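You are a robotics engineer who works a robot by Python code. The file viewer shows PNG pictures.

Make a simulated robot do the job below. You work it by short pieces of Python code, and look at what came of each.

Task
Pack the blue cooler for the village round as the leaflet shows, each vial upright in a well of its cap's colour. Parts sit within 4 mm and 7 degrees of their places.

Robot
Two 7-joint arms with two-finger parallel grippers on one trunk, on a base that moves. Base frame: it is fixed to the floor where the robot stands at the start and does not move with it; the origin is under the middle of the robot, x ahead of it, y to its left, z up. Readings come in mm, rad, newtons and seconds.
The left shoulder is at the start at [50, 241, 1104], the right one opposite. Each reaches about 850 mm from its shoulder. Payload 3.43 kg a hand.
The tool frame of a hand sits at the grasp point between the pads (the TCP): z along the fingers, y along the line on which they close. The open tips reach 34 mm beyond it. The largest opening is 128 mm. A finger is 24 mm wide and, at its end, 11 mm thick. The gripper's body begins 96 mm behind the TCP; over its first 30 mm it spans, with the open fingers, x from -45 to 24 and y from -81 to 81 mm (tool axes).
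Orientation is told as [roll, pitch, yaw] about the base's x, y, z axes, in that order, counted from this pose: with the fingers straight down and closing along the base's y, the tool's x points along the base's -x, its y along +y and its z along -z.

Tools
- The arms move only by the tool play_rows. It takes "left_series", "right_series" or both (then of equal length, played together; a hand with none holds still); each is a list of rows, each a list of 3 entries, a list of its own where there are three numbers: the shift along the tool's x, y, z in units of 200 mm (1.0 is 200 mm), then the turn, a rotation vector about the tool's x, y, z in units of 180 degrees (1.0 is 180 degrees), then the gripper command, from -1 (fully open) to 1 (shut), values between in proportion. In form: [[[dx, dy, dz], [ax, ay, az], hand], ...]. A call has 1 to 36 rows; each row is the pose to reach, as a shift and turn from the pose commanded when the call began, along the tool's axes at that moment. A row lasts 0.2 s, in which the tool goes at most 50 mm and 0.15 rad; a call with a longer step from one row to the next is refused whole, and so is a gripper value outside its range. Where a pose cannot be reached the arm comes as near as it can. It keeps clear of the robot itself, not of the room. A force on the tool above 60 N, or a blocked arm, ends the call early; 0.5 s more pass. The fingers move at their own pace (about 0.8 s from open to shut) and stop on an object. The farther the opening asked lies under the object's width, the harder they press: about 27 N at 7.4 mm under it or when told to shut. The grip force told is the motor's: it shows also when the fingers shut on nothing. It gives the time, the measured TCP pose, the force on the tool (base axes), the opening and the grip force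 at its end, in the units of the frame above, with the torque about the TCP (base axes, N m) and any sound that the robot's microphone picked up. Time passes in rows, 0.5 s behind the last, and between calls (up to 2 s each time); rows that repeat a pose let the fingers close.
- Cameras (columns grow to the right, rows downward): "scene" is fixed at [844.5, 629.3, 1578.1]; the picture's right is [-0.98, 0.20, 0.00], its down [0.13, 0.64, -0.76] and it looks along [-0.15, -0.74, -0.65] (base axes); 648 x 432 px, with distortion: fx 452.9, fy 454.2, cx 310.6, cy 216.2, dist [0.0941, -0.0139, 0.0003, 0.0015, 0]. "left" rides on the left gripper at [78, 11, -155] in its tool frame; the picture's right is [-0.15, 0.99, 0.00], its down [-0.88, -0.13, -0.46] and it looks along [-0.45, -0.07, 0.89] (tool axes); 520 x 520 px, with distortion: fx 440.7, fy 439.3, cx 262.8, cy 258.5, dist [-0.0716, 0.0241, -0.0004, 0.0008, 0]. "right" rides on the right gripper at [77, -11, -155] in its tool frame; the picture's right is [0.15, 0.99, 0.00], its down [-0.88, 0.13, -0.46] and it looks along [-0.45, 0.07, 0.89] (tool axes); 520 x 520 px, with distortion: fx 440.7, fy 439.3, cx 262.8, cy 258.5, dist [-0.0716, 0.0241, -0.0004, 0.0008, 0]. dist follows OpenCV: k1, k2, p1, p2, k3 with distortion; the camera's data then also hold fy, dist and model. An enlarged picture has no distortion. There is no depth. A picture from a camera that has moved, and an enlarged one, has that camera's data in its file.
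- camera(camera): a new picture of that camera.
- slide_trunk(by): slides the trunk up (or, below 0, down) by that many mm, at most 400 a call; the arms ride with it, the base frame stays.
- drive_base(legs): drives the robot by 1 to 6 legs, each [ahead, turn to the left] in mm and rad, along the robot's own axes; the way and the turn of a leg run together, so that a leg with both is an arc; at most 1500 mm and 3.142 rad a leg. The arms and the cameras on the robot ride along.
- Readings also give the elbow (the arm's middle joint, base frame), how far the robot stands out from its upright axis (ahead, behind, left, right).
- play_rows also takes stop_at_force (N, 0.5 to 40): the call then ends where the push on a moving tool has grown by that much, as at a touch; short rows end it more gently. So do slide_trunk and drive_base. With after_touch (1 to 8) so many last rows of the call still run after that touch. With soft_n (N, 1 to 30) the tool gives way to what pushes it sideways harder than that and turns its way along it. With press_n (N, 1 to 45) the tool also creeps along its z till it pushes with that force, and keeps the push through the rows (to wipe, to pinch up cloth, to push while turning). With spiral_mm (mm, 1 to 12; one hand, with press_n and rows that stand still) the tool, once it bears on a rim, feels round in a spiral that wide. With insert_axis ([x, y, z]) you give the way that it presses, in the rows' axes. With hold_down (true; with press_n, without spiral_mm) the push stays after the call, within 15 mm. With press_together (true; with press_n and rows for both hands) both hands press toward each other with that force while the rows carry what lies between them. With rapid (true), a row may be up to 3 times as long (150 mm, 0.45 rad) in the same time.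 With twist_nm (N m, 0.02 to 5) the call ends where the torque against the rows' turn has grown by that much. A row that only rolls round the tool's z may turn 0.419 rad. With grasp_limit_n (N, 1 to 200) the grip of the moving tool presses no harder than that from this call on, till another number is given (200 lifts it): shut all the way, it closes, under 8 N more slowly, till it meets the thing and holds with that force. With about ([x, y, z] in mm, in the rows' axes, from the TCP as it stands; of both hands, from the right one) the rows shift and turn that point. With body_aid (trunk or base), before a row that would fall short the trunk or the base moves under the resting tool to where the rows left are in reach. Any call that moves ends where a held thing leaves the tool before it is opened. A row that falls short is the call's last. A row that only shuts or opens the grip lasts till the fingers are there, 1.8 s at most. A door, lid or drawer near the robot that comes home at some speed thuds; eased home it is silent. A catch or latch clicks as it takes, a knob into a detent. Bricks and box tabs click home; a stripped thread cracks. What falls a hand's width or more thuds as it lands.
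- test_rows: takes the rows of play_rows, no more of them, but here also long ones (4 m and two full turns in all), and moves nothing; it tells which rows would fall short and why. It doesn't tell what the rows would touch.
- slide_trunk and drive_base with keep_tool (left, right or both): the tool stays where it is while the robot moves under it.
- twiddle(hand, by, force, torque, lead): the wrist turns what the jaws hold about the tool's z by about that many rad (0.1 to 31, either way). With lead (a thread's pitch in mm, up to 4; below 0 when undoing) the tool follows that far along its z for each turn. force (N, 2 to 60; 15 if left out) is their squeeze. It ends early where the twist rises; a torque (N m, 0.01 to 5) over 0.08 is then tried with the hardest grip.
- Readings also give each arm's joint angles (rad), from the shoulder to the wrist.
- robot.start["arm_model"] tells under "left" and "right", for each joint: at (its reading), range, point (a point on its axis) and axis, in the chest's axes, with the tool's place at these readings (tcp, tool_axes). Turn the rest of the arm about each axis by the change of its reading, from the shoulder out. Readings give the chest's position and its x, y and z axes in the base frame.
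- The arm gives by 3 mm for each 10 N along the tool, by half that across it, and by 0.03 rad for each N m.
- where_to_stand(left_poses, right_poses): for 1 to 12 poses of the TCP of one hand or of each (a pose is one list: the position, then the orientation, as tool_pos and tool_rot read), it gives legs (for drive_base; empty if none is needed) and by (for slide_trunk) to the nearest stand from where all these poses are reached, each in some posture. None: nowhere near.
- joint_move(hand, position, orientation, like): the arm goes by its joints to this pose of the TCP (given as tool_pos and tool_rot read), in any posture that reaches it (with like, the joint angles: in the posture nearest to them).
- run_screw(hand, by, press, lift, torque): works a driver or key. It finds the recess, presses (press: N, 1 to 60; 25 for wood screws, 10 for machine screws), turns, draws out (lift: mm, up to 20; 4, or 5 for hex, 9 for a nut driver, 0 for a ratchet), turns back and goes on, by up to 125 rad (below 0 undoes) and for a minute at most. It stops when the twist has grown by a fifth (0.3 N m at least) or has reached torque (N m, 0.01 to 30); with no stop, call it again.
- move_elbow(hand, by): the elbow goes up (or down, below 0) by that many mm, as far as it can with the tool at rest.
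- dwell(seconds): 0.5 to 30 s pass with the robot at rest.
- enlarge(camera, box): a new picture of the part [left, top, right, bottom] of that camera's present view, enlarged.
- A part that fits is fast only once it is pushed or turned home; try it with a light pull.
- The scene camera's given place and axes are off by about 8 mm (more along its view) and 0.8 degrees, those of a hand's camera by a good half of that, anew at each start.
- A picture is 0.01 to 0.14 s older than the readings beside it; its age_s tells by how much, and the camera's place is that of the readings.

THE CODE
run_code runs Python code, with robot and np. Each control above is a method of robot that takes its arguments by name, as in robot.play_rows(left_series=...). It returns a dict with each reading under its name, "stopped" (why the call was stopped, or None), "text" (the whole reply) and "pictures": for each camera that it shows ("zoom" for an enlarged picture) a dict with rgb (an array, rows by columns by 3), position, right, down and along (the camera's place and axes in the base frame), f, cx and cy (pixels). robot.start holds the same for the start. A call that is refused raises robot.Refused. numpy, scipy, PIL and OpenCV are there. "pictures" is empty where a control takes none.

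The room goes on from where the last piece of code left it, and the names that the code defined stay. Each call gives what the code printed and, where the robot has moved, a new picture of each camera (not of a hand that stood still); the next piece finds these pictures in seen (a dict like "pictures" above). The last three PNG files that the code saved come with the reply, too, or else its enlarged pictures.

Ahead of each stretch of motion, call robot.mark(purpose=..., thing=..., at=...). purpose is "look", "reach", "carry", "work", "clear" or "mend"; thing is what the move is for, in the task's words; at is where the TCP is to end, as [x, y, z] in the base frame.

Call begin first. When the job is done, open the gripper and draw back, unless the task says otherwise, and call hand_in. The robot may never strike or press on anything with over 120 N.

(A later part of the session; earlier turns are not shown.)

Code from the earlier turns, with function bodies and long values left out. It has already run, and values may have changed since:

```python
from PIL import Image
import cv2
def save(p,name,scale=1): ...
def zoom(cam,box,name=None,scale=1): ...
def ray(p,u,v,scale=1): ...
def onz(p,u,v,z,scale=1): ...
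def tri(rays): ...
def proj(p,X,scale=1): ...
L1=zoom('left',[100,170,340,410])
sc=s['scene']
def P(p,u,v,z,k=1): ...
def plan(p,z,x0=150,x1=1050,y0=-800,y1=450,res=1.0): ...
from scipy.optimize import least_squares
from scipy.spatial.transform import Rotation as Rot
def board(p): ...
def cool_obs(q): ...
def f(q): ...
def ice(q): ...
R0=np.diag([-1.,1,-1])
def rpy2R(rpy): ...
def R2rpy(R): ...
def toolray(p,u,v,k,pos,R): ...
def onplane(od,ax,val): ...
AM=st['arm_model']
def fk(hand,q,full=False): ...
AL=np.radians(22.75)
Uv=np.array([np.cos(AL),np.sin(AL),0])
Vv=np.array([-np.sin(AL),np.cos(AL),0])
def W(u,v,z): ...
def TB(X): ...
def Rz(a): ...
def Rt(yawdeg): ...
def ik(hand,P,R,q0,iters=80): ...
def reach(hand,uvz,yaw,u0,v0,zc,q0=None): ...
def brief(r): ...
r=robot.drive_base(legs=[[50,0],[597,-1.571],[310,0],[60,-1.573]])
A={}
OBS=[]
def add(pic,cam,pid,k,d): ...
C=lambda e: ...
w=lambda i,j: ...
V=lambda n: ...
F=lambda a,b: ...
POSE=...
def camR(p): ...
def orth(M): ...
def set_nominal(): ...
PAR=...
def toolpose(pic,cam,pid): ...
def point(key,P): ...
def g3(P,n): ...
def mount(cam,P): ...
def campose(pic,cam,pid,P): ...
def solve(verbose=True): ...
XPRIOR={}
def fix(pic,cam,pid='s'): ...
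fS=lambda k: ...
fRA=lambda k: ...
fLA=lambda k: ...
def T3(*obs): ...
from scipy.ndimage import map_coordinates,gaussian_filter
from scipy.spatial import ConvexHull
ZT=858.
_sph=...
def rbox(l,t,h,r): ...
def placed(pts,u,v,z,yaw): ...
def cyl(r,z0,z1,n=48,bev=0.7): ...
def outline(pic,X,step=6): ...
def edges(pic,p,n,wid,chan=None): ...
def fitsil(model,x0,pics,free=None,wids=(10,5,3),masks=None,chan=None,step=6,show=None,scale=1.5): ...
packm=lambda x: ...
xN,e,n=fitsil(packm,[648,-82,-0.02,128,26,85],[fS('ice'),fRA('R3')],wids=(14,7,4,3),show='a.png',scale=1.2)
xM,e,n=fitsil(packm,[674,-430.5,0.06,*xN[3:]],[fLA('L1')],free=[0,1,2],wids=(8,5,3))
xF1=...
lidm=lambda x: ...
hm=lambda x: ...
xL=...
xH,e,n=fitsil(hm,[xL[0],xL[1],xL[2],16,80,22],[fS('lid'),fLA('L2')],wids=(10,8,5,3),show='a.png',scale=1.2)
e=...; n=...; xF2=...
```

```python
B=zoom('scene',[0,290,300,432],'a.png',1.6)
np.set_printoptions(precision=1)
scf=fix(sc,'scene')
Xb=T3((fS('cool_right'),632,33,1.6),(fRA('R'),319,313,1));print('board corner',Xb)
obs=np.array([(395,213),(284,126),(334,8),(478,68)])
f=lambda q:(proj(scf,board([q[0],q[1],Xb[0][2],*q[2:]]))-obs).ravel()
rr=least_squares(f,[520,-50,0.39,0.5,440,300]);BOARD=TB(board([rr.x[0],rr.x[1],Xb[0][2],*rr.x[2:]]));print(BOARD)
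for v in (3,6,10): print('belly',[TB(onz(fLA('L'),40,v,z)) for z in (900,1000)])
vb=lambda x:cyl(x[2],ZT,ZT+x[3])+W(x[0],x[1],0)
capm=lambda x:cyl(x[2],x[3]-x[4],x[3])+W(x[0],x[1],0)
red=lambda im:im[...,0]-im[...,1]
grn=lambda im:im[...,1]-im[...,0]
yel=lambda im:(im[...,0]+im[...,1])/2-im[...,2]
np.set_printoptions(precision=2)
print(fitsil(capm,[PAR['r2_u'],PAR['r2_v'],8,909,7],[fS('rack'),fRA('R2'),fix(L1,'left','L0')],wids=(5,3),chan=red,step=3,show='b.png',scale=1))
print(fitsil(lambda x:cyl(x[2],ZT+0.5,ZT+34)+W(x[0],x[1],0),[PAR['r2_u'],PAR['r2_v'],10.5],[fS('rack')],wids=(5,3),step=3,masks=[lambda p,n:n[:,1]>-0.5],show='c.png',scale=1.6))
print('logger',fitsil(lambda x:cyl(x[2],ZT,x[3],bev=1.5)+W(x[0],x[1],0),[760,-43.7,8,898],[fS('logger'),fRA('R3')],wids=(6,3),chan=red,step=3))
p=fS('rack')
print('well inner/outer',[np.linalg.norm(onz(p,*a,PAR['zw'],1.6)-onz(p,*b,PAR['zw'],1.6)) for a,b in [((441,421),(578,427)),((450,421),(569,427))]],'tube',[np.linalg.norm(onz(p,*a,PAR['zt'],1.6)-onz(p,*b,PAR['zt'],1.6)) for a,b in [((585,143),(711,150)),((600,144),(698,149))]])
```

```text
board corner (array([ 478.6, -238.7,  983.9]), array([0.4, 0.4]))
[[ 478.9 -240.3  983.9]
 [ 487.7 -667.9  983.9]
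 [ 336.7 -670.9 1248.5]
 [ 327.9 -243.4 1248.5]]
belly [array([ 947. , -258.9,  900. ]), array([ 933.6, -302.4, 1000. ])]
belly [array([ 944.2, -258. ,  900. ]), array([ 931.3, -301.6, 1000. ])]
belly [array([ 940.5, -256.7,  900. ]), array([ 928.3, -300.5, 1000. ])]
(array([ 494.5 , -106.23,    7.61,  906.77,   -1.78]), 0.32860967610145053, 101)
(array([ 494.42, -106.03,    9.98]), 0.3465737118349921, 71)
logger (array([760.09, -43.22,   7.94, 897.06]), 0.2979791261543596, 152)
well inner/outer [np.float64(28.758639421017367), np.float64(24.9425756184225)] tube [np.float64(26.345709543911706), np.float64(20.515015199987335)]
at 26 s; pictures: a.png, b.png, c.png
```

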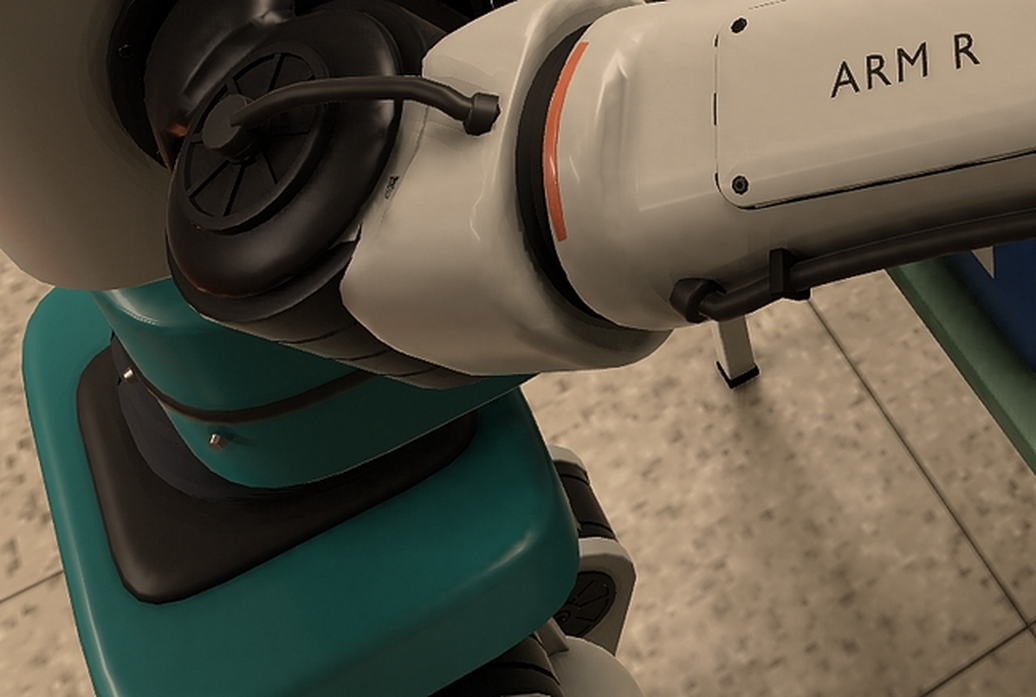

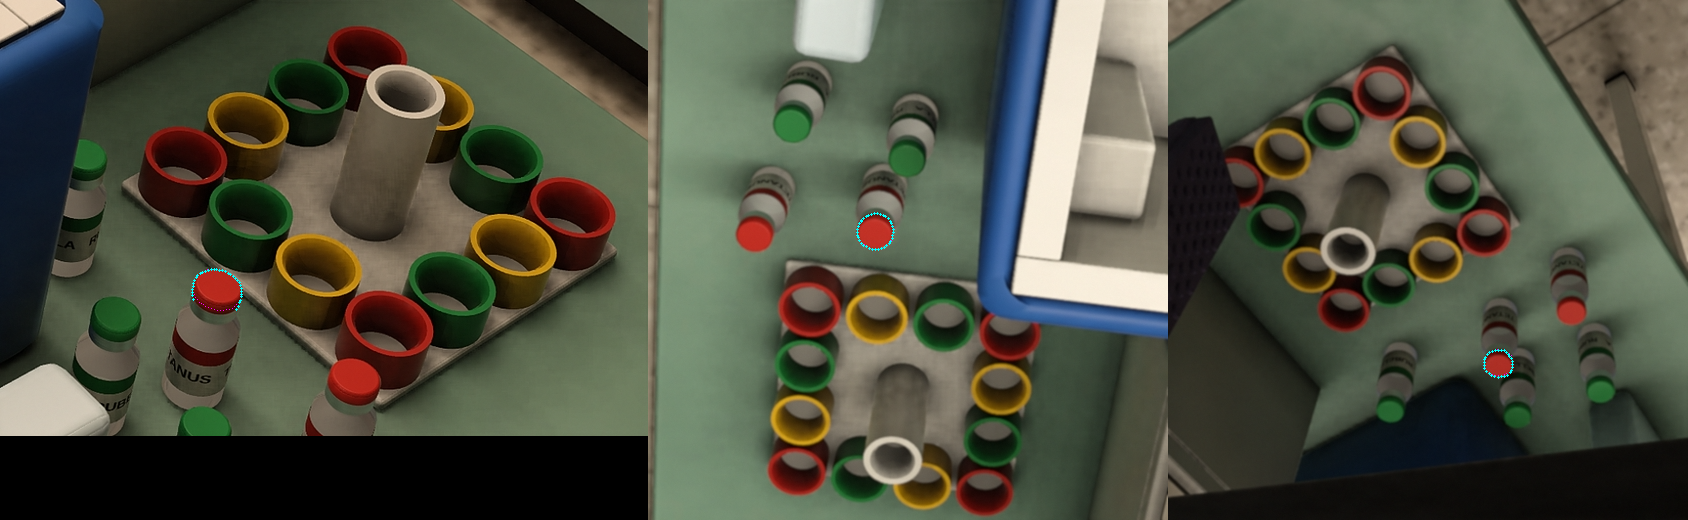

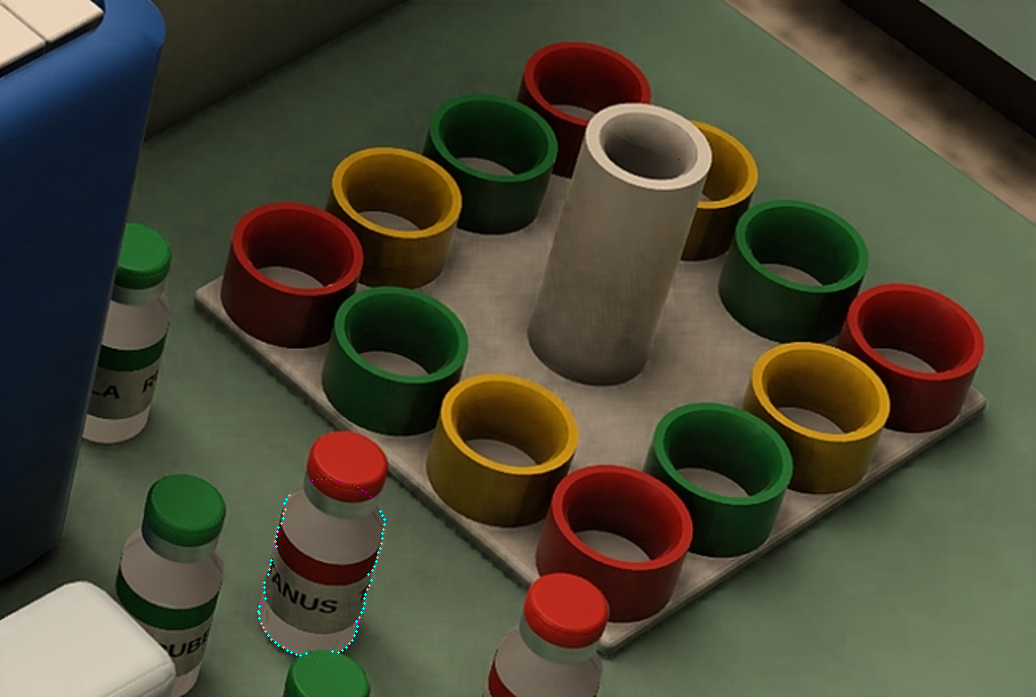

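```python
D=np.radians
def RT(yaw,tx=0,ty=0): return Rz(AL+np.pi+yaw)@R0@Rot.from_rotvec([tx,ty,0]).as_matrix()
def R2ang(R,near=0.):
    r=least_squares(lambda a:Rot.from_matrix(RT(*a).T@R).as_rotvec(),[np.arctan2(R[:,0]@Vv,R[:,0]@Uv),0,0]).x
    r[0]=(r[0]-near+np.pi)%(2*np.pi)-np.pi+near;return r
LAST={'r':r};GW={'left':128.,'right':128.};NP=[0];PIC={}
def measure(h):
    """tool pose from the reading and the hand camera's pose"""
    rd=LAST['r'];pic=robot.camera(camera=h)['pictures'][h];NP[0]+=1;pid=h[0].upper()+'n%d'%NP[0]
    POSE[pid]=(np.array(rd[h+'_tool_pos']),rpy2R(rd[h+'_tool_rot']))
    p,R=toolpose(pic,h,pid);PIC[h]=(pic,pid);return p,R
def cur(h):
    p,R=measure(h);return np.r_[TB(p),R2ang(R,D(45) if h=='left' else D(-45)),GW[h]]
def metric(d): return np.maximum(np.linalg.norm(d[...,:3],axis=-1),340*np.linalg.norm(d[...,3:6],axis=-1))
def plan(x0,wps,acc=16.):
    """wps: (state7, blend radius, speed mm/row on the way to it). Ends at rest."""
    pts=[np.array(x0,float)]+[np.array(w[0],float) for w in wps];dense=[pts[0]];vl=[wps[0][2]]
    def line(b,v):
        a=dense[-1];n=max(1,int(metric(b-a)/0.5))
        for t in np.linspace(0,1,n+1)[1:]: dense.append(a+(b-a)*t);vl.append(v)
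    for i in range(1,len(pts)):
        v=wps[i-1][2];rad=wps[i-1][1]
        if i==len(pts)-1 or rad<=0: line(pts[i],v);continue
        la,lb=metric(pts[i]-dense[-1]),metric(pts[i+1]-pts[i])
        a=pts[i]+(dense[-1]-pts[i])*min(rad/max(la,1e-6),1.0);b=pts[i]+(pts[i+1]-pts[i])*min(rad/max(lb,1e-6),0.5 if i<len(pts)-2 else 1.0)
        line(a,v);n=max(2,int((metric(a-pts[i])+metric(b-pts[i]))/0.5))
        for t in np.linspace(0,1,n+1)[1:]: dense.append((1-t)**2*a+2*t*(1-t)*pts[i]+t*t*b);vl.append(min(v+(wps[i][2]-v)*t,max(14,np.sqrt(acc*rad)*1.5)))
    X=np.array(dense);ds=np.maximum(metric(np.diff(X,axis=0)),1e-6);v=np.array(vl,float);v[0]=v[-1]=1.
    for i in range(1,len(v)): v[i]=min(v[i],np.sqrt(v[i-1]**2+2*acc*ds[i-1]))
    for i in range(len(v)-2,-1,-1): v[i]=min(v[i],np.sqrt(v[i+1]**2+2*acc*ds[i]))
    t=np.r_[0,np.cumsum(2*ds/(v[1:]+v[:-1]))];n=max(1,int(np.ceil(t[-1])))
    return np.stack([np.interp(np.linspace(0,t[-1],n+1)[1:],t,X[:,k]) for k in range(7)],1)
def torows(x0,tr):
    Ra=RT(*x0[3:6]);pa=W(*x0[:3])
    return [[(Ra.T@(W(*x[:3])-pa)/200).tolist(),(Rot.from_matrix(Ra.T@RT(*x[3:6])).as_rotvec()/np.pi).tolist(),float(np.clip(1-x[6]/64,-1,1))] for x in tr]
def gridbox(lo,hi,st=6):
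    ax=[np.linspace(l,h_,max(2,int(np.ceil((h_-l)/st))+1)) for l,h_ in zip(lo,hi)];G=np.stack(np.meshgrid(*ax,indexing='ij'),-1).reshape(-1,3)
    return G[np.any((G==np.array(lo,float))|(G==np.array(hi,float)),1)]
_f=np.vstack([gridbox((-12,0,-8),(12,11,34),4),gridbox((-13,0,-96),(13,17,-8),6)])
_b=np.vstack([gridbox((-45,-81,-126),(24,81,-96),12),gridbox((-50,-81,-280),(50,81,-126),16),gridbox((50,-40,-205),(115,40,-135),12)])
def handpts(w): f=_f+[0,w/2,0];return np.vstack([f,f*[1,-1,1],_b])
OB={}  # name: (centre uvz, half sizes, rotation in table axes)
def obox(n,u,v,z0,z1,hu,hv,yaw=0.): OB[n]=(np.array([u,v,(z0+z1)/2]),np.array([hu,hv,(z1-z0)/2]),Rz(yaw))
def CO(a,b,z=0):
    c,s_=np.cos(PAR['cyaw']),np.sin(PAR['cyaw']);return np.array([PAR['cu']+a*c-b*s_,PAR['cv']+a*s_+b*c,z])
def set_cooler():
    y=PAR['cyaw'];zr,zf=PAR['zr'],PAR['zf']
    for k,(a,b) in dict(F=(1,0),B=(-1,0),R=(0,1),L=(0,-1)).items():
        obox('wall'+k,*CO(a*110.8,b*110.8)[:2],ZT,zr,12.7 if a else 123.5,12.7 if b else 123.5,y)
        obox('rib'+k,*CO(a*64.5,b*64.5)[:2],zf,PAR['zb'],1.5 if a else 30,1.5 if b else 30,y)
    for a in(1,-1):
        for b in(1,-1): obox('post%d%d'%(a,b),*CO(a*82.7,b*82.7)[:2],zf,PAR['zp'],15.5,15.5,y)
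    obox('floor',PAR['cu'],PAR['cv'],ZT,zf,98,98,y)
set_cooler()
obox('table',535,-452,ZT-20,ZT,268,448,0.016);obox('stand',385,-448,ZT,982,110,222,0.016)
OB['board']=(BOARD.mean(0)-[2,0,1],np.array([4,216,154]),Rz(0.02)@Rot.from_euler('y',-np.arctan2(151,264.6)).as_matrix())
obox('lid',xL[0],xL[1],ZT,890,124,124,0.025);obox('lidh',xH[0],xH[1],890,919,8.3,43,0.025);obox('pad',412,-790,ZT,873,94,94,0.02)
obox('rack',PAR['ru'],PAR['rv'],ZT,879.5,61,61,0.016);obox('tube',PAR['ru'],PAR['rv'],ZT,924,13,13)
PK=dict(N=xN,M=xM,F1=xF1,F2=xF2)
for k,x in PK.items(): obox('pack'+k,x[0],x[1],ZT,ZT+85.5,64,13,x[2])
VI={k:np.array([PAR[k+'_u'],PAR[k+'_v']]) for k in 'r1 r2 r3 g1 g2 g3 g4 y1 y2 y3 y4 log'.split()};VI['r4']=TB(onz(fS('far'),862,213,909,1.6))[:2]
for k,x in VI.items(): obox(k,x[0],x[1],ZT,909,10,10)
def clear(tr,held=None,skip=(),top=4,w=None):
    best={}
    for i,x in enumerate(tr):
        hp=handpts(x[6] if w is None else w);nh=len(hp)
        if held is not None: hp=np.vstack([hp,held])
        P=TB(hp@RT(*x[3:6]).T)+x[:3]
        for n,(c,h,R) in OB.items():
            if n in skip: continue
            q=np.abs((P-c)@R)-h;d=np.linalg.norm(np.maximum(q,0),axis=1)+np.minimum(q.max(1),0);j=d.argmin()
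            if d[j]<best.get(n,(1e9,))[0]: best[n]=(round(float(d[j]),1),i,'held' if j>=nh else 'hand')
    return sorted(best.items(),key=lambda kv:kv[1][0])[:top]
def reach2(h,x,u0=1005,v0=-341,zc=1222,q0=None):
    Rc=Rz(AL+np.pi+0.02);q0=np.array(AM[h]['at']) if q0 is None else q0
    return ik(h,Rc.T@(W(*x[:3])-W(u0,v0,zc)),Rc.T@RT(*np.radians(x[3:6])),q0)
print(VI['r4'])
for h,x in [('right',(645,-83,960,0,0,0)),('right',(645,-83,1130,0,0,0)),('right',(645,-208,1130,0,12,0)),('right',(674,-430,960,0,0,0)),('right',(674,-430,1130,0,0,0)),('right',(707,-270,1000,-90,12,0)),('right',(390,-127,930,0,0,0)),('right',(390,-127,1100,0,0,0)),('right',(760,-44,915,0,0,0)),('right',(760,-44,915,0,0,12)),('right',(760,-44,915,0,0,-12)),('right',(691,-224,965,0,0,0)),('right',(691,-224,1090,0,0,0)),
 ('left',(683,-837,960,0,0,0)),('left',(683,-837,1130,0,0,0)),('left',(645,-333,1000,0,-12,0)),('left',(583,-271,1000,90,12,0)),('left',(691,-255,965,90,0,0)),('left',(598,-286,965,90,0,0)),('left',(412,-790,910,90,0,0)),('left',(412,-790,1080,90,0,0)),('left',(773,-811,930,0,0,0)),('left',(773,-811,1090,45,0,0)),('left',(535,-830,930,0,0,0))]:
    q,e=reach2(h,x);print(h,x,round(e,1),q)
```

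```text
[ 545.63 -823.65]
right (645, -83, 960, 0, 0, 0) 0.0 [ 1.64  1.15 -1.74  2.22 -1.62  1.47 -2.05]
right (645, -83, 1130, 0, 0, 0) 0.0 [ 1.96  1.1  -1.5   2.1  -1.2   1.83 -2.06]
right (645, -208, 1130, 0, 12, 0) 0.0 [ 1.97  0.55 -1.55  1.97 -1.19  1.86 -1.68]
right (674, -430, 960, 0, 0, 0) 0.0 [ 1.74 -0.04 -1.8   1.71 -1.43  1.31 -1.41]
right (674, -430, 1130, 0, 0, 0) 0.0 [ 2.02 -0.01 -1.55  1.6  -1.12  1.57 -1.5 ]
right (707, -270, 1000, -90, 12, 0) 0.0 [ 1.78  0.51 -1.75  2.1  -1.24  1.41 -0.02]
right (390, -127, 930, 0, 0, 0) 0.0 [ 1.54  0.43 -1.72  0.93 -1.5   1.42 -2.62]
right (390, -127, 1100, 0, 0, 0) 0.0 [ 1.81  0.39 -1.67  0.85 -1.4   1.71 -2.66]
right (760, -44, 915, 0, 0, 0) 17.3 [ 1.12  1.5  -1.46  2.49 -1.83  1.4  -2.11]
right (760, -44, 915, 0, 0, 12) 0.0 [ 1.58  1.4  -1.91  2.4  -1.63  1.46 -2.12]
right (760, -44, 915, 0, 0, -12) 52.0 [ 1.04  1.58 -1.46  2.49 -2.    1.21 -2.15]
right (691, -224, 965, 0, 0, 0) 0.0 [ 1.6   0.69 -1.68  2.29 -1.62  1.49 -1.52]
right (691, -224, 1090, 0, 0, 0) 0.0 [ 1.9   0.69 -1.52  2.23 -1.21  1.62 -1.57]
left (683, -837, 960, 0, 0, 0) 0.0 [ 1.62  1.67 -1.7   1.95 -1.6   1.5  -2.89]
left (683, -837, 1130, 0, 0, 0) 0.0 [ 0.37  1.69  0.01  1.84 -1.35  1.9  -2.88]
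left (645, -333, 1000, 0, -12, 0) 0.0 [ 1.7   0.04 -1.67  1.69 -1.44  1.67 -1.53]
left (583, -271, 1000, 90, 12, 0) 0.0 [ 1.73 -0.   -1.7   1.61 -1.63  1.44  0.02]
left (691, -255, 965, 90, 0, 0) 0.0 [ 1.67 -0.07 -1.72  1.74 -1.5   1.41  0.2 ]
left (598, -286, 965, 90, 0, 0) 0.0 [ 1.64  0.03 -1.71  1.53 -1.5   1.44 -0.11]
left (412, -790, 910, 90, 0, 0) 0.0 [ 1.45  0.66 -1.61  0.65 -1.54  1.42 -1.6 ]
left (412, -790, 1080, 90, 0, 0) 0.0 [ 1.76  0.64 -1.64  0.62 -1.52  1.72 -1.61]
left (773, -811, 930, 0, 0, 0) 0.0 [ 1.58  1.95 -1.79  2.25 -1.71  1.41 -2.85]
left (773, -811, 1090, 45, 0, 0) 0.0 [ 1.89  1.87 -1.43  2.2  -1.38  1.99 -2.02]
left (535, -830, 930, 0, 0, 0) 0.0 [ 1.52  1.18 -1.68  1.39 -1.56  1.41 -2.96]
at 26 s; pictures: none, as the robot has not moved
```

```python
r=robot.drive_base(legs=[[62,0]]);LAST['r']=r;print(r['stopped'],TB(r['chest position']),np.degrees(r['robot x, y, heading'][2]-AL))
def prep(**hw):
    out={};n=0
    for h,wps in hw.items():
        x0=cur(h);tr=plan(x0,wps) if isinstance(wps,list) else wps(x0);out[h]=(x0,tr);n=max(n,len(tr))
    for h,(x0,tr) in out.items(): out[h]=(x0,np.vstack([tr,np.repeat(tr[-1:],n-len(tr),0)]))
    return out
def series(pl): return {h+'_series':torows(*v) for h,v in pl.items()}
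def test(pl):
    t=robot.test_rows(**series(pl));print('rows',len(next(iter(pl.values()))[1]),'|',t['text'][:600])
def state(r,h): return np.r_[TB(r[h+'_tool_pos']),np.degrees(R2ang(rpy2R(r[h+'_tool_rot']),D(45) if h=='left' else D(-45)))]
def go(pl,**kw):
    r=robot.play_rows(**series(pl),**kw);LAST['r']=r
    extra=[l for l in r['text'].split('\n') if not l.startswith(('left_','right_','chest','robot x','stands','trunk'))]
    print('stopped:',r['stopped'],extra)
    for h,(x0,tr) in pl.items():
        GW[h]=tr[-1][6];x=state(r,h)
        print(h,'at',x,'err',x-np.r_[tr[-1][:3],np.degrees(tr[-1][3:6])],'F',TB(r[h+'_contact_force']),'M',TB(r[h+'_moment']),'w',r[h+'_grip_width'],r[h+'_grasp_force'],'q',r[h+'_joint angles'])
    return r
def S(u,v,z,yaw=0.,tx=0.,ty=0.,w=128.): return np.array([u,v,z,yaw,tx,ty,w],float)
pl=prep(right=[(S(xN[0],xN[1],1035,xN[2],w=56),0,45)],left=[(S(690,-700,1230,0.,w=90),80,45),(S(xF2[0],xF2[1],1075,xF2[2],w=50),0,45)])
for h in pl: print(h,pl[h][0],clear(pl[h][1]))
test(pl)
```

```text
None [1005.27 -341.19 1222.7 ] -178.82370339363626
right [ 611.33 -140.7  1251.63    0.01   -0.      0.    128.  ] [('wallR', (21.2, 6, 'hand')), ('packN', (59.4, 7, 'hand')), ('post11', (80.4, 11, 'hand')), ('post-11', (82.8, 7, 'hand'))]
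left [ 732.53 -480.87 1277.5     0.02   -0.      0.    128.  ] [('packF2', (98.2, 11, 'hand')), ('packF1', (102.3, 11, 'hand')), ('g4', (133.7, 11, 'hand')), ('r3', (144.7, 11, 'hand'))]
rows 12 | every row is in reach
at 27 s; pictures: scene, right, left
```

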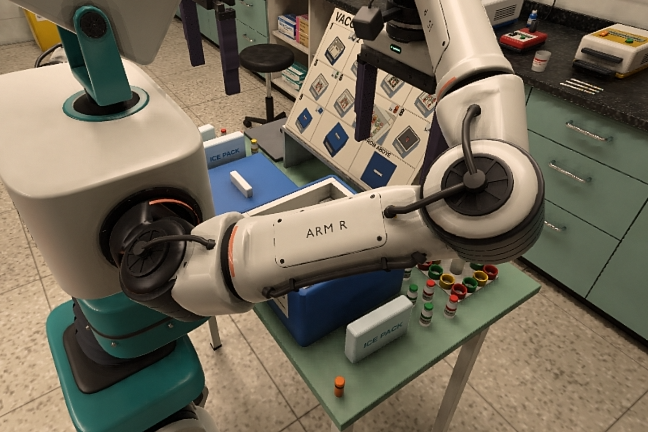

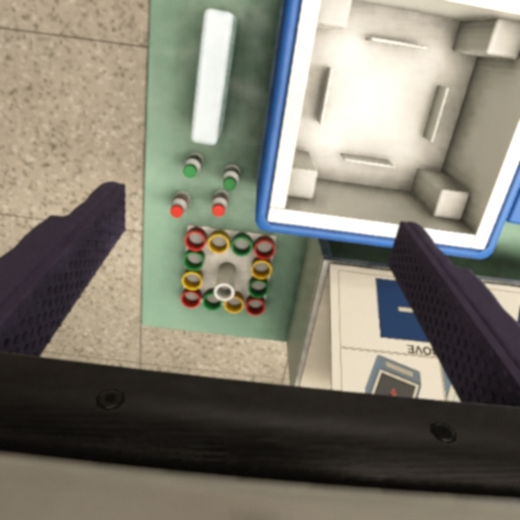

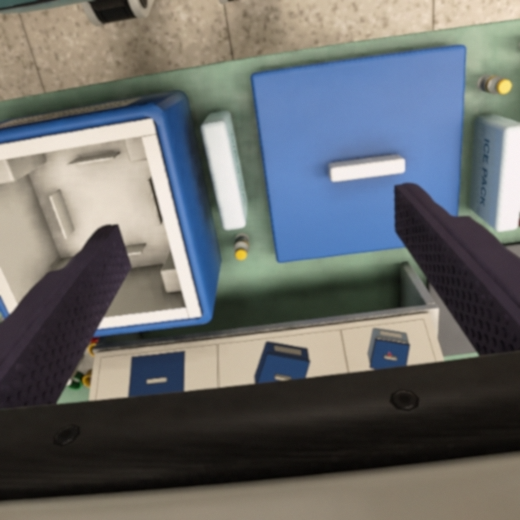

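```python
def shot(h,box=None,name=None,scale=1.5):
    """corrected picture of a hand camera at the present pose (call measure/cur first)"""
    pic,pid=PIC[h]
    raw=zoom(h,[0,0,520,520] if box is None else [int(b) for b in box],name,scale)
    q=fix(raw,h,pid);q['raw']=raw;q['pid']=pid;q['cam']=h;q['w']=LAST['r'][h+'_grip_width'];return q
def around(h,X,margin=12,minsize=90):
    pic,pid=PIC[h];uv=proj(fix(pic,h,pid),X);lo=uv.min(0)-margin;hi=uv.max(0)+margin
    sz=min(520,max(minsize,(hi-lo).max()));c=np.clip((lo+hi)/2,sz/2,520-sz/2);return [c[0]-sz/2,c[1]-sz/2,c[0]+sz/2,c[1]+sz/2]
def tool_of(q):
    t,Rm=mount(q['cam'],PAR);R=camR(q)@Rm.T;return q['position']-R@t,R
def handmask(q,held=None,grow=8):
    p,R=tool_of(q);m=np.zeros(q['rgb'].shape[:2],np.uint8);w=q['w']
    parts=[gridbox((-13,w/2-1,-8),(13,w/2+12,35),99),gridbox((-13,w/2-1,-96),(13,w/2+17,-8),99)];parts+=[a*[1,-1,1] for a in parts]
    if held is not None: parts.append(held)
    for a in parts:
        X=a@R.T+p;c=(X-q['position'])@camR(q);uv=np.clip(c[:,:2]/c[:,2:]*q['f']+[q['cx'],q['cy']],-2e4,2e4)
        cv2.fillConvexPoly(m,cv2.convexHull(uv.astype(np.int32)),1)
    m[q['rgb'].astype(int).sum(2)<75]|=0
    yy,xx=np.mgrid[:m.shape[0],:m.shape[1]];xn=(xx-q['cx'])/q['f'];yn=(yy-q['cy'])/q['f']
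    m[yn>(0.268+(0.105 if q['cam']=='right' else -0.105)*xn-0.008)]=1
    return cv2.dilate(m,np.ones((grow*2+1,)*2,np.uint8))>0
RIM=[]
for Wn in('Wi','Wo'):
    RIM+=[(f'{Wn},-{Wn},zr',f'{Wn},{Wn},zr'),(f'{Wn},{Wn},zr',f'-{Wn},{Wn},zr'),(f'-{Wn},{Wn},zr',f'-{Wn},-{Wn},zr'),(f'-{Wn},-{Wn},zr',f'{Wn},-{Wn},zr')]
def rimlines(q,held=None,wid=5,show=None):
    m=handmask(q,held) if 'cam' in q else np.zeros(q['rgb'].shape[:2],bool);out=[];im=q['rgb'].astype(np.uint8).copy()
    for k,(a,b) in enumerate(RIM):
        Xa,Xb=point(C(a),PAR),point(C(b),PAR);X=Xa+(Xb-Xa)*np.linspace(0.06,0.94,70)[:,None]
        c=(X-q['position'])@camR(q);X=X[c[:,2]>30]
        if len(X)<5: continue
        p=proj(q,X);d=p[-1]-p[0];d/=np.linalg.norm(d);n=np.array([d[1],-d[0]])
        cen=proj(q,W(*CO(0,0,PAR['zr'])))[0]
        if n@(p.mean(0)-cen)<0: n=-n
        if k<4: n=-n
        e,ok,gm=edges(q,p,np.repeat(n[None],len(p),0),wid,chan=lambda im:im[...,0]*.5+im[...,1]*.5)
        pi=np.clip(np.round(p).astype(int),0,np.array(m.shape[::-1])-1);ok&=~m[pi[:,1],pi[:,0]]&(gm>3)
        if ok.sum()<10: continue
        t=(e[ok]-p[0])@d;o=(e[ok]-p[0])@n
        f=least_squares(lambda c:c[0]+c[1]*t/300-o,[np.median(o),0],loss='cauchy',f_scale=0.4);inl=np.abs(f.fun)<0.8
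        if inl.sum()<10 or inl.mean()<0.6: continue
        for tt in np.percentile(t[inl],[15,85]):
            uv=p[0]+d*tt+n*(f.x[0]+f.x[1]*tt/300);out.append((('l',a,b),uv))
        for a_ in e[ok][inl]: cv2.circle(im,tuple(int(round(v)) for v in a_),1,(255,0,255),-1)
    if show: Image.fromarray(im).save(show)
    return out
def lineres(o,R,key,m,Q):
    a=R.T@(point(C(key[1]),Q)-o);b=R.T@(point(C(key[2]),Q)-o);l=np.cross(a,b);return (l@np.r_[m,1])/np.linalg.norm(l[:2])
def addrim(q,**kw):
    L=rimlines(q,**kw)
    for key,uv in L: OBS.append((q['raw'],q['cam'],q['pid'],uv[0],uv[1],1,key))
    return len(L)
import inspect
def solve(verbose=True,fixed=()):
    P=PAR;prior={}
    for cam in('scene','left','right'):
        for i in range(3):
            for n,sg in((cam+'_t%d'%i,8 if cam=='scene' else 3.5),(cam+'_r%d'%i,14 if cam=='scene' else 7)): prior[n]=(0,sg)
    und=[];tp={}
    for pic,cam,pid,u,v,k,key in OBS:
        if cam!='scene':
            for i in range(3):
                for n,sg in((pid+'_t%d'%i,0.5),(pid+'_r%d'%i,1.5)): P.setdefault(n,0.);prior[n]=(0,sg)
            if pid not in tp: tp[pid]=toolpose(pic,cam,pid)
        if key[0] in 'vp' and key[1]+'_u' not in P:
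            X=TB(onz(pic,u,v,906,k));P[key[1]+'_u'],P[key[1]+'_v']=X[:2]
            if key[0]=='p':P[key[1]+'_z']=906.
        d=camR(pic).T@ray(pic,u,v,k)[1];und.append(d[:2]/d[2])
    prior.update(fz=(34,1.0),fy=(64,1.0),fx=(11.5,1),eb=(0,0.5));P.setdefault('eb',0.);prior.update(XPRIOR)
    names=[n for n in P if n not in fixed]
    def res(x,split=False):
        Q=dict(P);Q.update(zip(names,x));cache={};pc={};out=[];M={c:mount(c,Q) for c in('left','right')}
        def pt(key):
            if key not in pc: pc[key]=point(key,Q)
            return pc[key]
        for (pic,cam,pid,u,v,k,key),m in zip(OBS,und):
            if key[0]=='f':
                t,Rm=M[cam];hw=Q['fy'] if len(key)==3 else key[3]/2+Q['fy']-64
                c=Rm.T@(np.array([key[1]*Q['fx'],key[2]*hw,Q['fz']])-t);out.append((c[:2]/c[2]-m)*445/0.8);continue
            if pid not in cache:
                if cam=='scene': cache[pid]=campose(pic,cam,pid,Q)
                else:
                    p,R=tp[pid];R=Rot.from_rotvec(g3(Q,pid+'_r')/1000).as_matrix()@R;cache[pid]=(p+g3(Q,pid+'_t')+R@M[cam][0],R@M[cam][1])
            o,R=cache[pid];sg=0.25 if cam=='scene' else 0.4
            if key[0]=='l':
                a=R.T@(pt(C(key[1]))-o);b=R.T@(pt(C(key[2]))-o);l=np.array([a[1]*b[2]-a[2]*b[1],a[2]*b[0]-a[0]*b[2],a[0]*b[1]-a[1]*b[0]])
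                out.append(np.array([((l[0]*m[0]+l[1]*m[1]+l[2])/np.hypot(l[0],l[1])*445+Q['eb']*(1 if 'Wo' in key[1] else -1))/0.3,0]))
            else:
                c=R.T@(pt(key)-o);out.append((c[:2]/c[2]-m)*445/sg)
        if split: return np.array(out)
        return np.concatenate([np.ravel(out),[(Q[n]-m)/sg for n,(m,sg) in prior.items()]])
    r=least_squares(res,[P[n] for n in names],loss='soft_l1',f_scale=2,x_scale='jac',max_nfev=8)
    P.update(dict(zip(names,r.x)))
    sd=dict(zip(names,np.sqrt(np.diag(np.linalg.pinv(r.jac.T@r.jac)))))
    e=np.linalg.norm(res(r.x,True),axis=1)
    print('rms %.2f'%np.sqrt((e**2).mean()),[(OBS[i][2],OBS[i][6],round(float(e[i]),1)) for i in np.argsort(-e)[:5]])
    if verbose: print(' '.join('%s=%.*f(%.*f)'%(n,4 if 'yaw' in n else 1,P[n],4 if 'yaw' in n else 1,sd[n]) for n in names if n.split('_')[0] not in POSE))
rimX=np.array([W(*CO(a*113,b*113,PAR['zr'])) for a in(1,-1) for b in(1,-1)])
qR=shot('right',around('right',rimX));qL=shot('left',around('left',rimX))
print(addrim(qR,show='a.png'),addrim(qL,show='b.png'))
for k,pid,cam in [('R1','RA','right'),('L3','LA','left')]:
    q=fix(A[k],cam,pid);q.update(raw=A[k],pid=pid,cam=cam,w=128);print(addrim(q))
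import time;t0=time.time();solve();print(time.time()-t0)
```

```text
14 14
16
14
rms 0.86 [('RA', ('c', '-p,p,zp'), 4.2), ('RA', ('c', 'p,-p,zp'), 3.3), ('RA', ('c', 'p,-p,zf'), 2.7), ('RA', ('c', 'Wi,Wi,zr'), 2.6), ('RA', ('c', '-p,-Wi,zf'), 2.4)]
cu=645.3(0.5) cv=-270.7(0.3) cyaw=0.0166(0.0013) Wo=113.2(0.2) Wi=98.3(0.2) p=67.4(0.2) zr=1008.4(1.5) zp=968.3(1.5) zf=883.2(1.6) zb=911.7(1.6) ri=63.5(0.3) rt=1.9(0.6) L=29.5(0.1) ru=389.6(0.4) rv=-126.7(0.5) ryaw=0.0161(0.0021) rs=15.5(0.0) zw=879.2(1.4) zt=923.4(1.4) zv=908.9(1.4) fx=11.5(0.2) fy=64.7(0.5) fz=34.4(1.0) scene_t0=-2.2(1.4) scene_r0=1.0(1.4) scene_t1=3.3(1.5) scene_r1=-8.0(1.4) scene_t2=6.4(2.3) scene_r2=-14.5(1.2) left_t0=1.8(0.8) left_r0=8.1(1.8) left_t1=3.1(0.4) left_r1=3.3(1.4) left_t2=-2.3(1.7) left_r2=-0.2(1.5) right_t0=3.1(0.8) right_r0=-2.0(1.6) right_t1=-1.1(0.4) right_r1=0.9(1.4) right_t2=-1.7(1.6) right_r2=4.9(1.5) r1_u=485.5(0.6) r1_v=-56.2(0.6) r2_u=494.7(0.5) r2_v=-106.4(0.5) g1_u=538.3(0.6) g1_v=-67.9(0.6) g2_u=530.1(0.5) g2_v=-115.7(0.5) g3_u=489.9(0.6) g3_v=-173.0(0.6) y2_u=733.7(1.0) y2_v=-762.5(1.2) y1_u=773.6(1.3) y1_v=-811.5(1.9) r3_u=581.0(1.4) r3_v=-861.2(2.1) y3_u=534.7(1.3) y3_v=-761.4(1.8) g4_u=589.0(1.1) g4_v=-818.5(1.4) y4_u=560.2(0.8) y4_v=-431.8(0.7) log_u=760.2(0.7) log_v=-43.4(0.7) log_z=896.9(1.6) eb=-0.1(0.1)
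6.866173267364502
at 27 s; pictures: a.png, b.png
```

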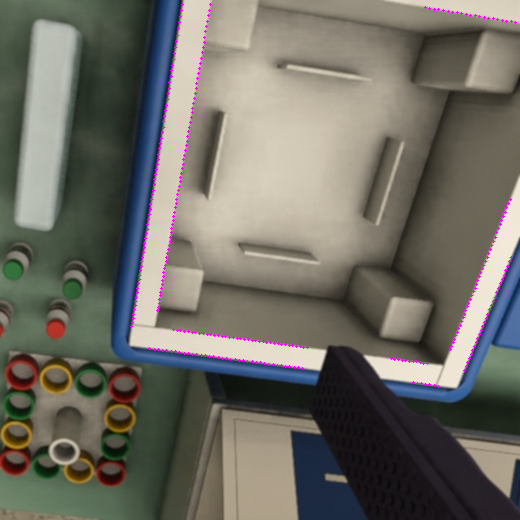

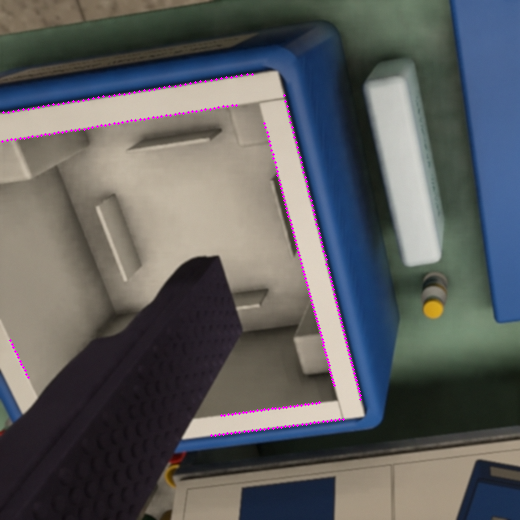

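```python
set_cooler()
LB={'M':shot('left',[150,90,330,270]),'lid':shot('left',[240,10,520,290]),'far':shot('left',[400,50,520,250])}
RB={'N':shot('right',[110,0,290,180]),'rack':shot('right',[140,145,320,325])}
xM,e,n=fitsil(packm,xM,[fLA('L1'),LB['M']],free=[0,1,2],wids=(5,3));print('M',xM,e,n)
robot.mark(purpose='reach',thing='ice pack',at=W(xN[0],xN[1],960).tolist())
r=go(pl)
```

```text
M [ 674.79 -430.71    0.05  127.2    26.25   85.56] 0.8137902768434344 212
stopped: None ['time: 30.5', "left joints allow a turn about the tool's z of: [0.175, -5.585]", "right joints allow a turn about the tool's z of: [5.061, -0.873]"]
right at [ 646.28  -82.76 1034.1    -2.15    0.     -0.06] err [ 0.95  0.35 -0.9  -0.2   0.   -0.06] F [ 0.33 -0.25  0.  ] M [ 0.01 -0.01  0.  ] w 56.3 0.1 q [1.93, 1.134, -1.801, 2.206, -1.393, 1.56, -2.037]
left at [ 629.93 -761.76 1075.3    -2.83    0.11    0.  ] err [-0.92  0.33  0.3  -0.31  0.11  0.  ] F [ 0.01 -0.22 -1.  ] M [ 0.05 -0.02 -0.02] w 55.1 0.0 q [2.133, 1.403, -1.901, 1.913, -1.405, 1.752, -2.697]
at 31 s; pictures: scene, right, left, 072_zoom.png, 073_zoom.png, 074_zoom.png
```

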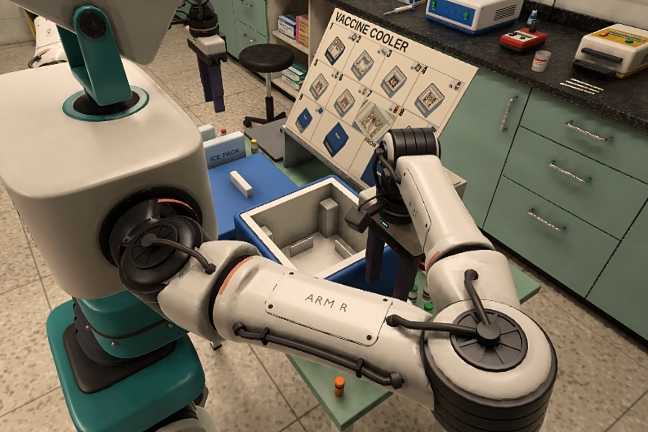

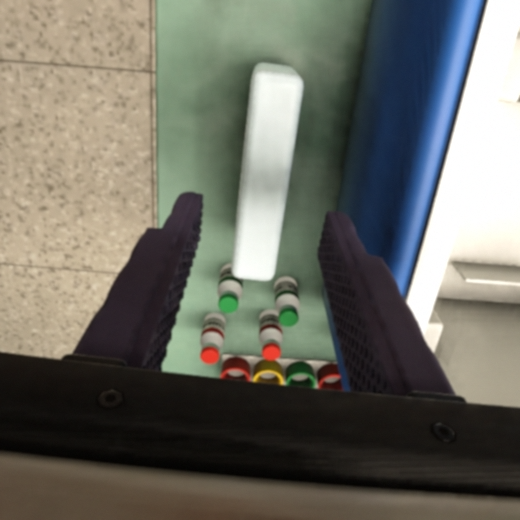

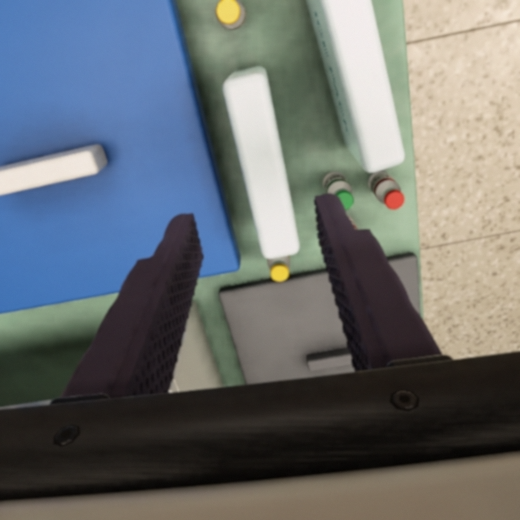

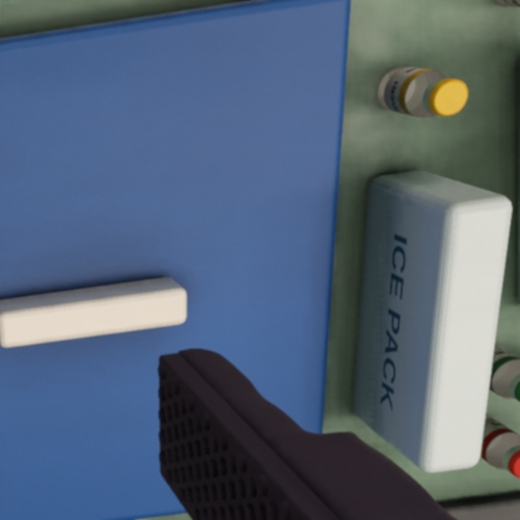

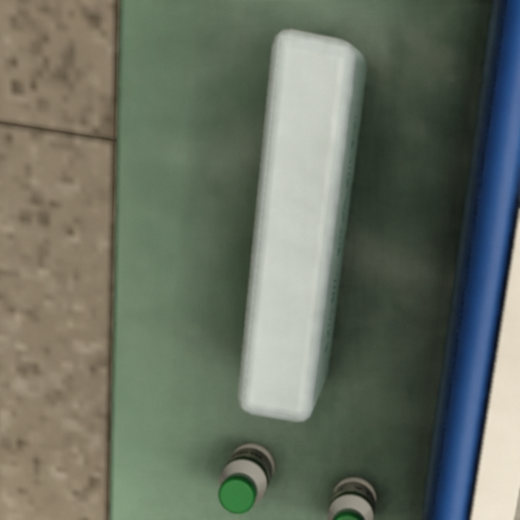

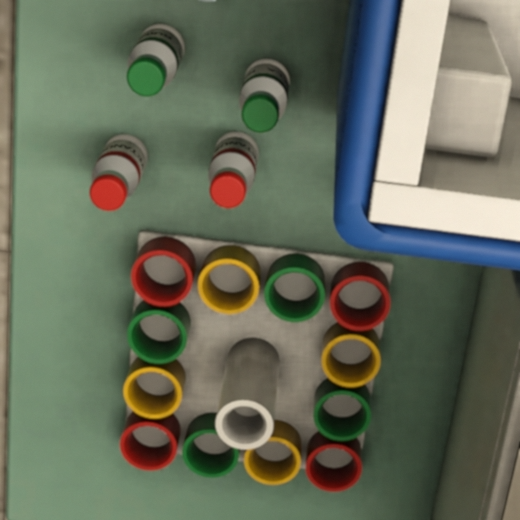

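```python
t=robot.camera(camera='left');print(t.keys(),t['text'])
xr=cur('right');xl=cur('left');print(xr,xl)
HR=shot('right',[150,160,370,380],'a.png',2);HR2=shot('right',[150,50,390,290])
HL=shot('left',[160,130,430,400],'b.png',2);HL2=shot('left',[150,0,450,300],'c.png',2)
```

```text
dict_keys(['stopped', 'text', 'taken', 'pictures']) taken
[ 645.19  -82.31 1034.25   -0.04   -0.      0.     56.  ] [ 630.89 -762.43 1075.33   -0.05    0.      0.     50.  ]
at 31 s; pictures: a.png, b.png, c.png
```

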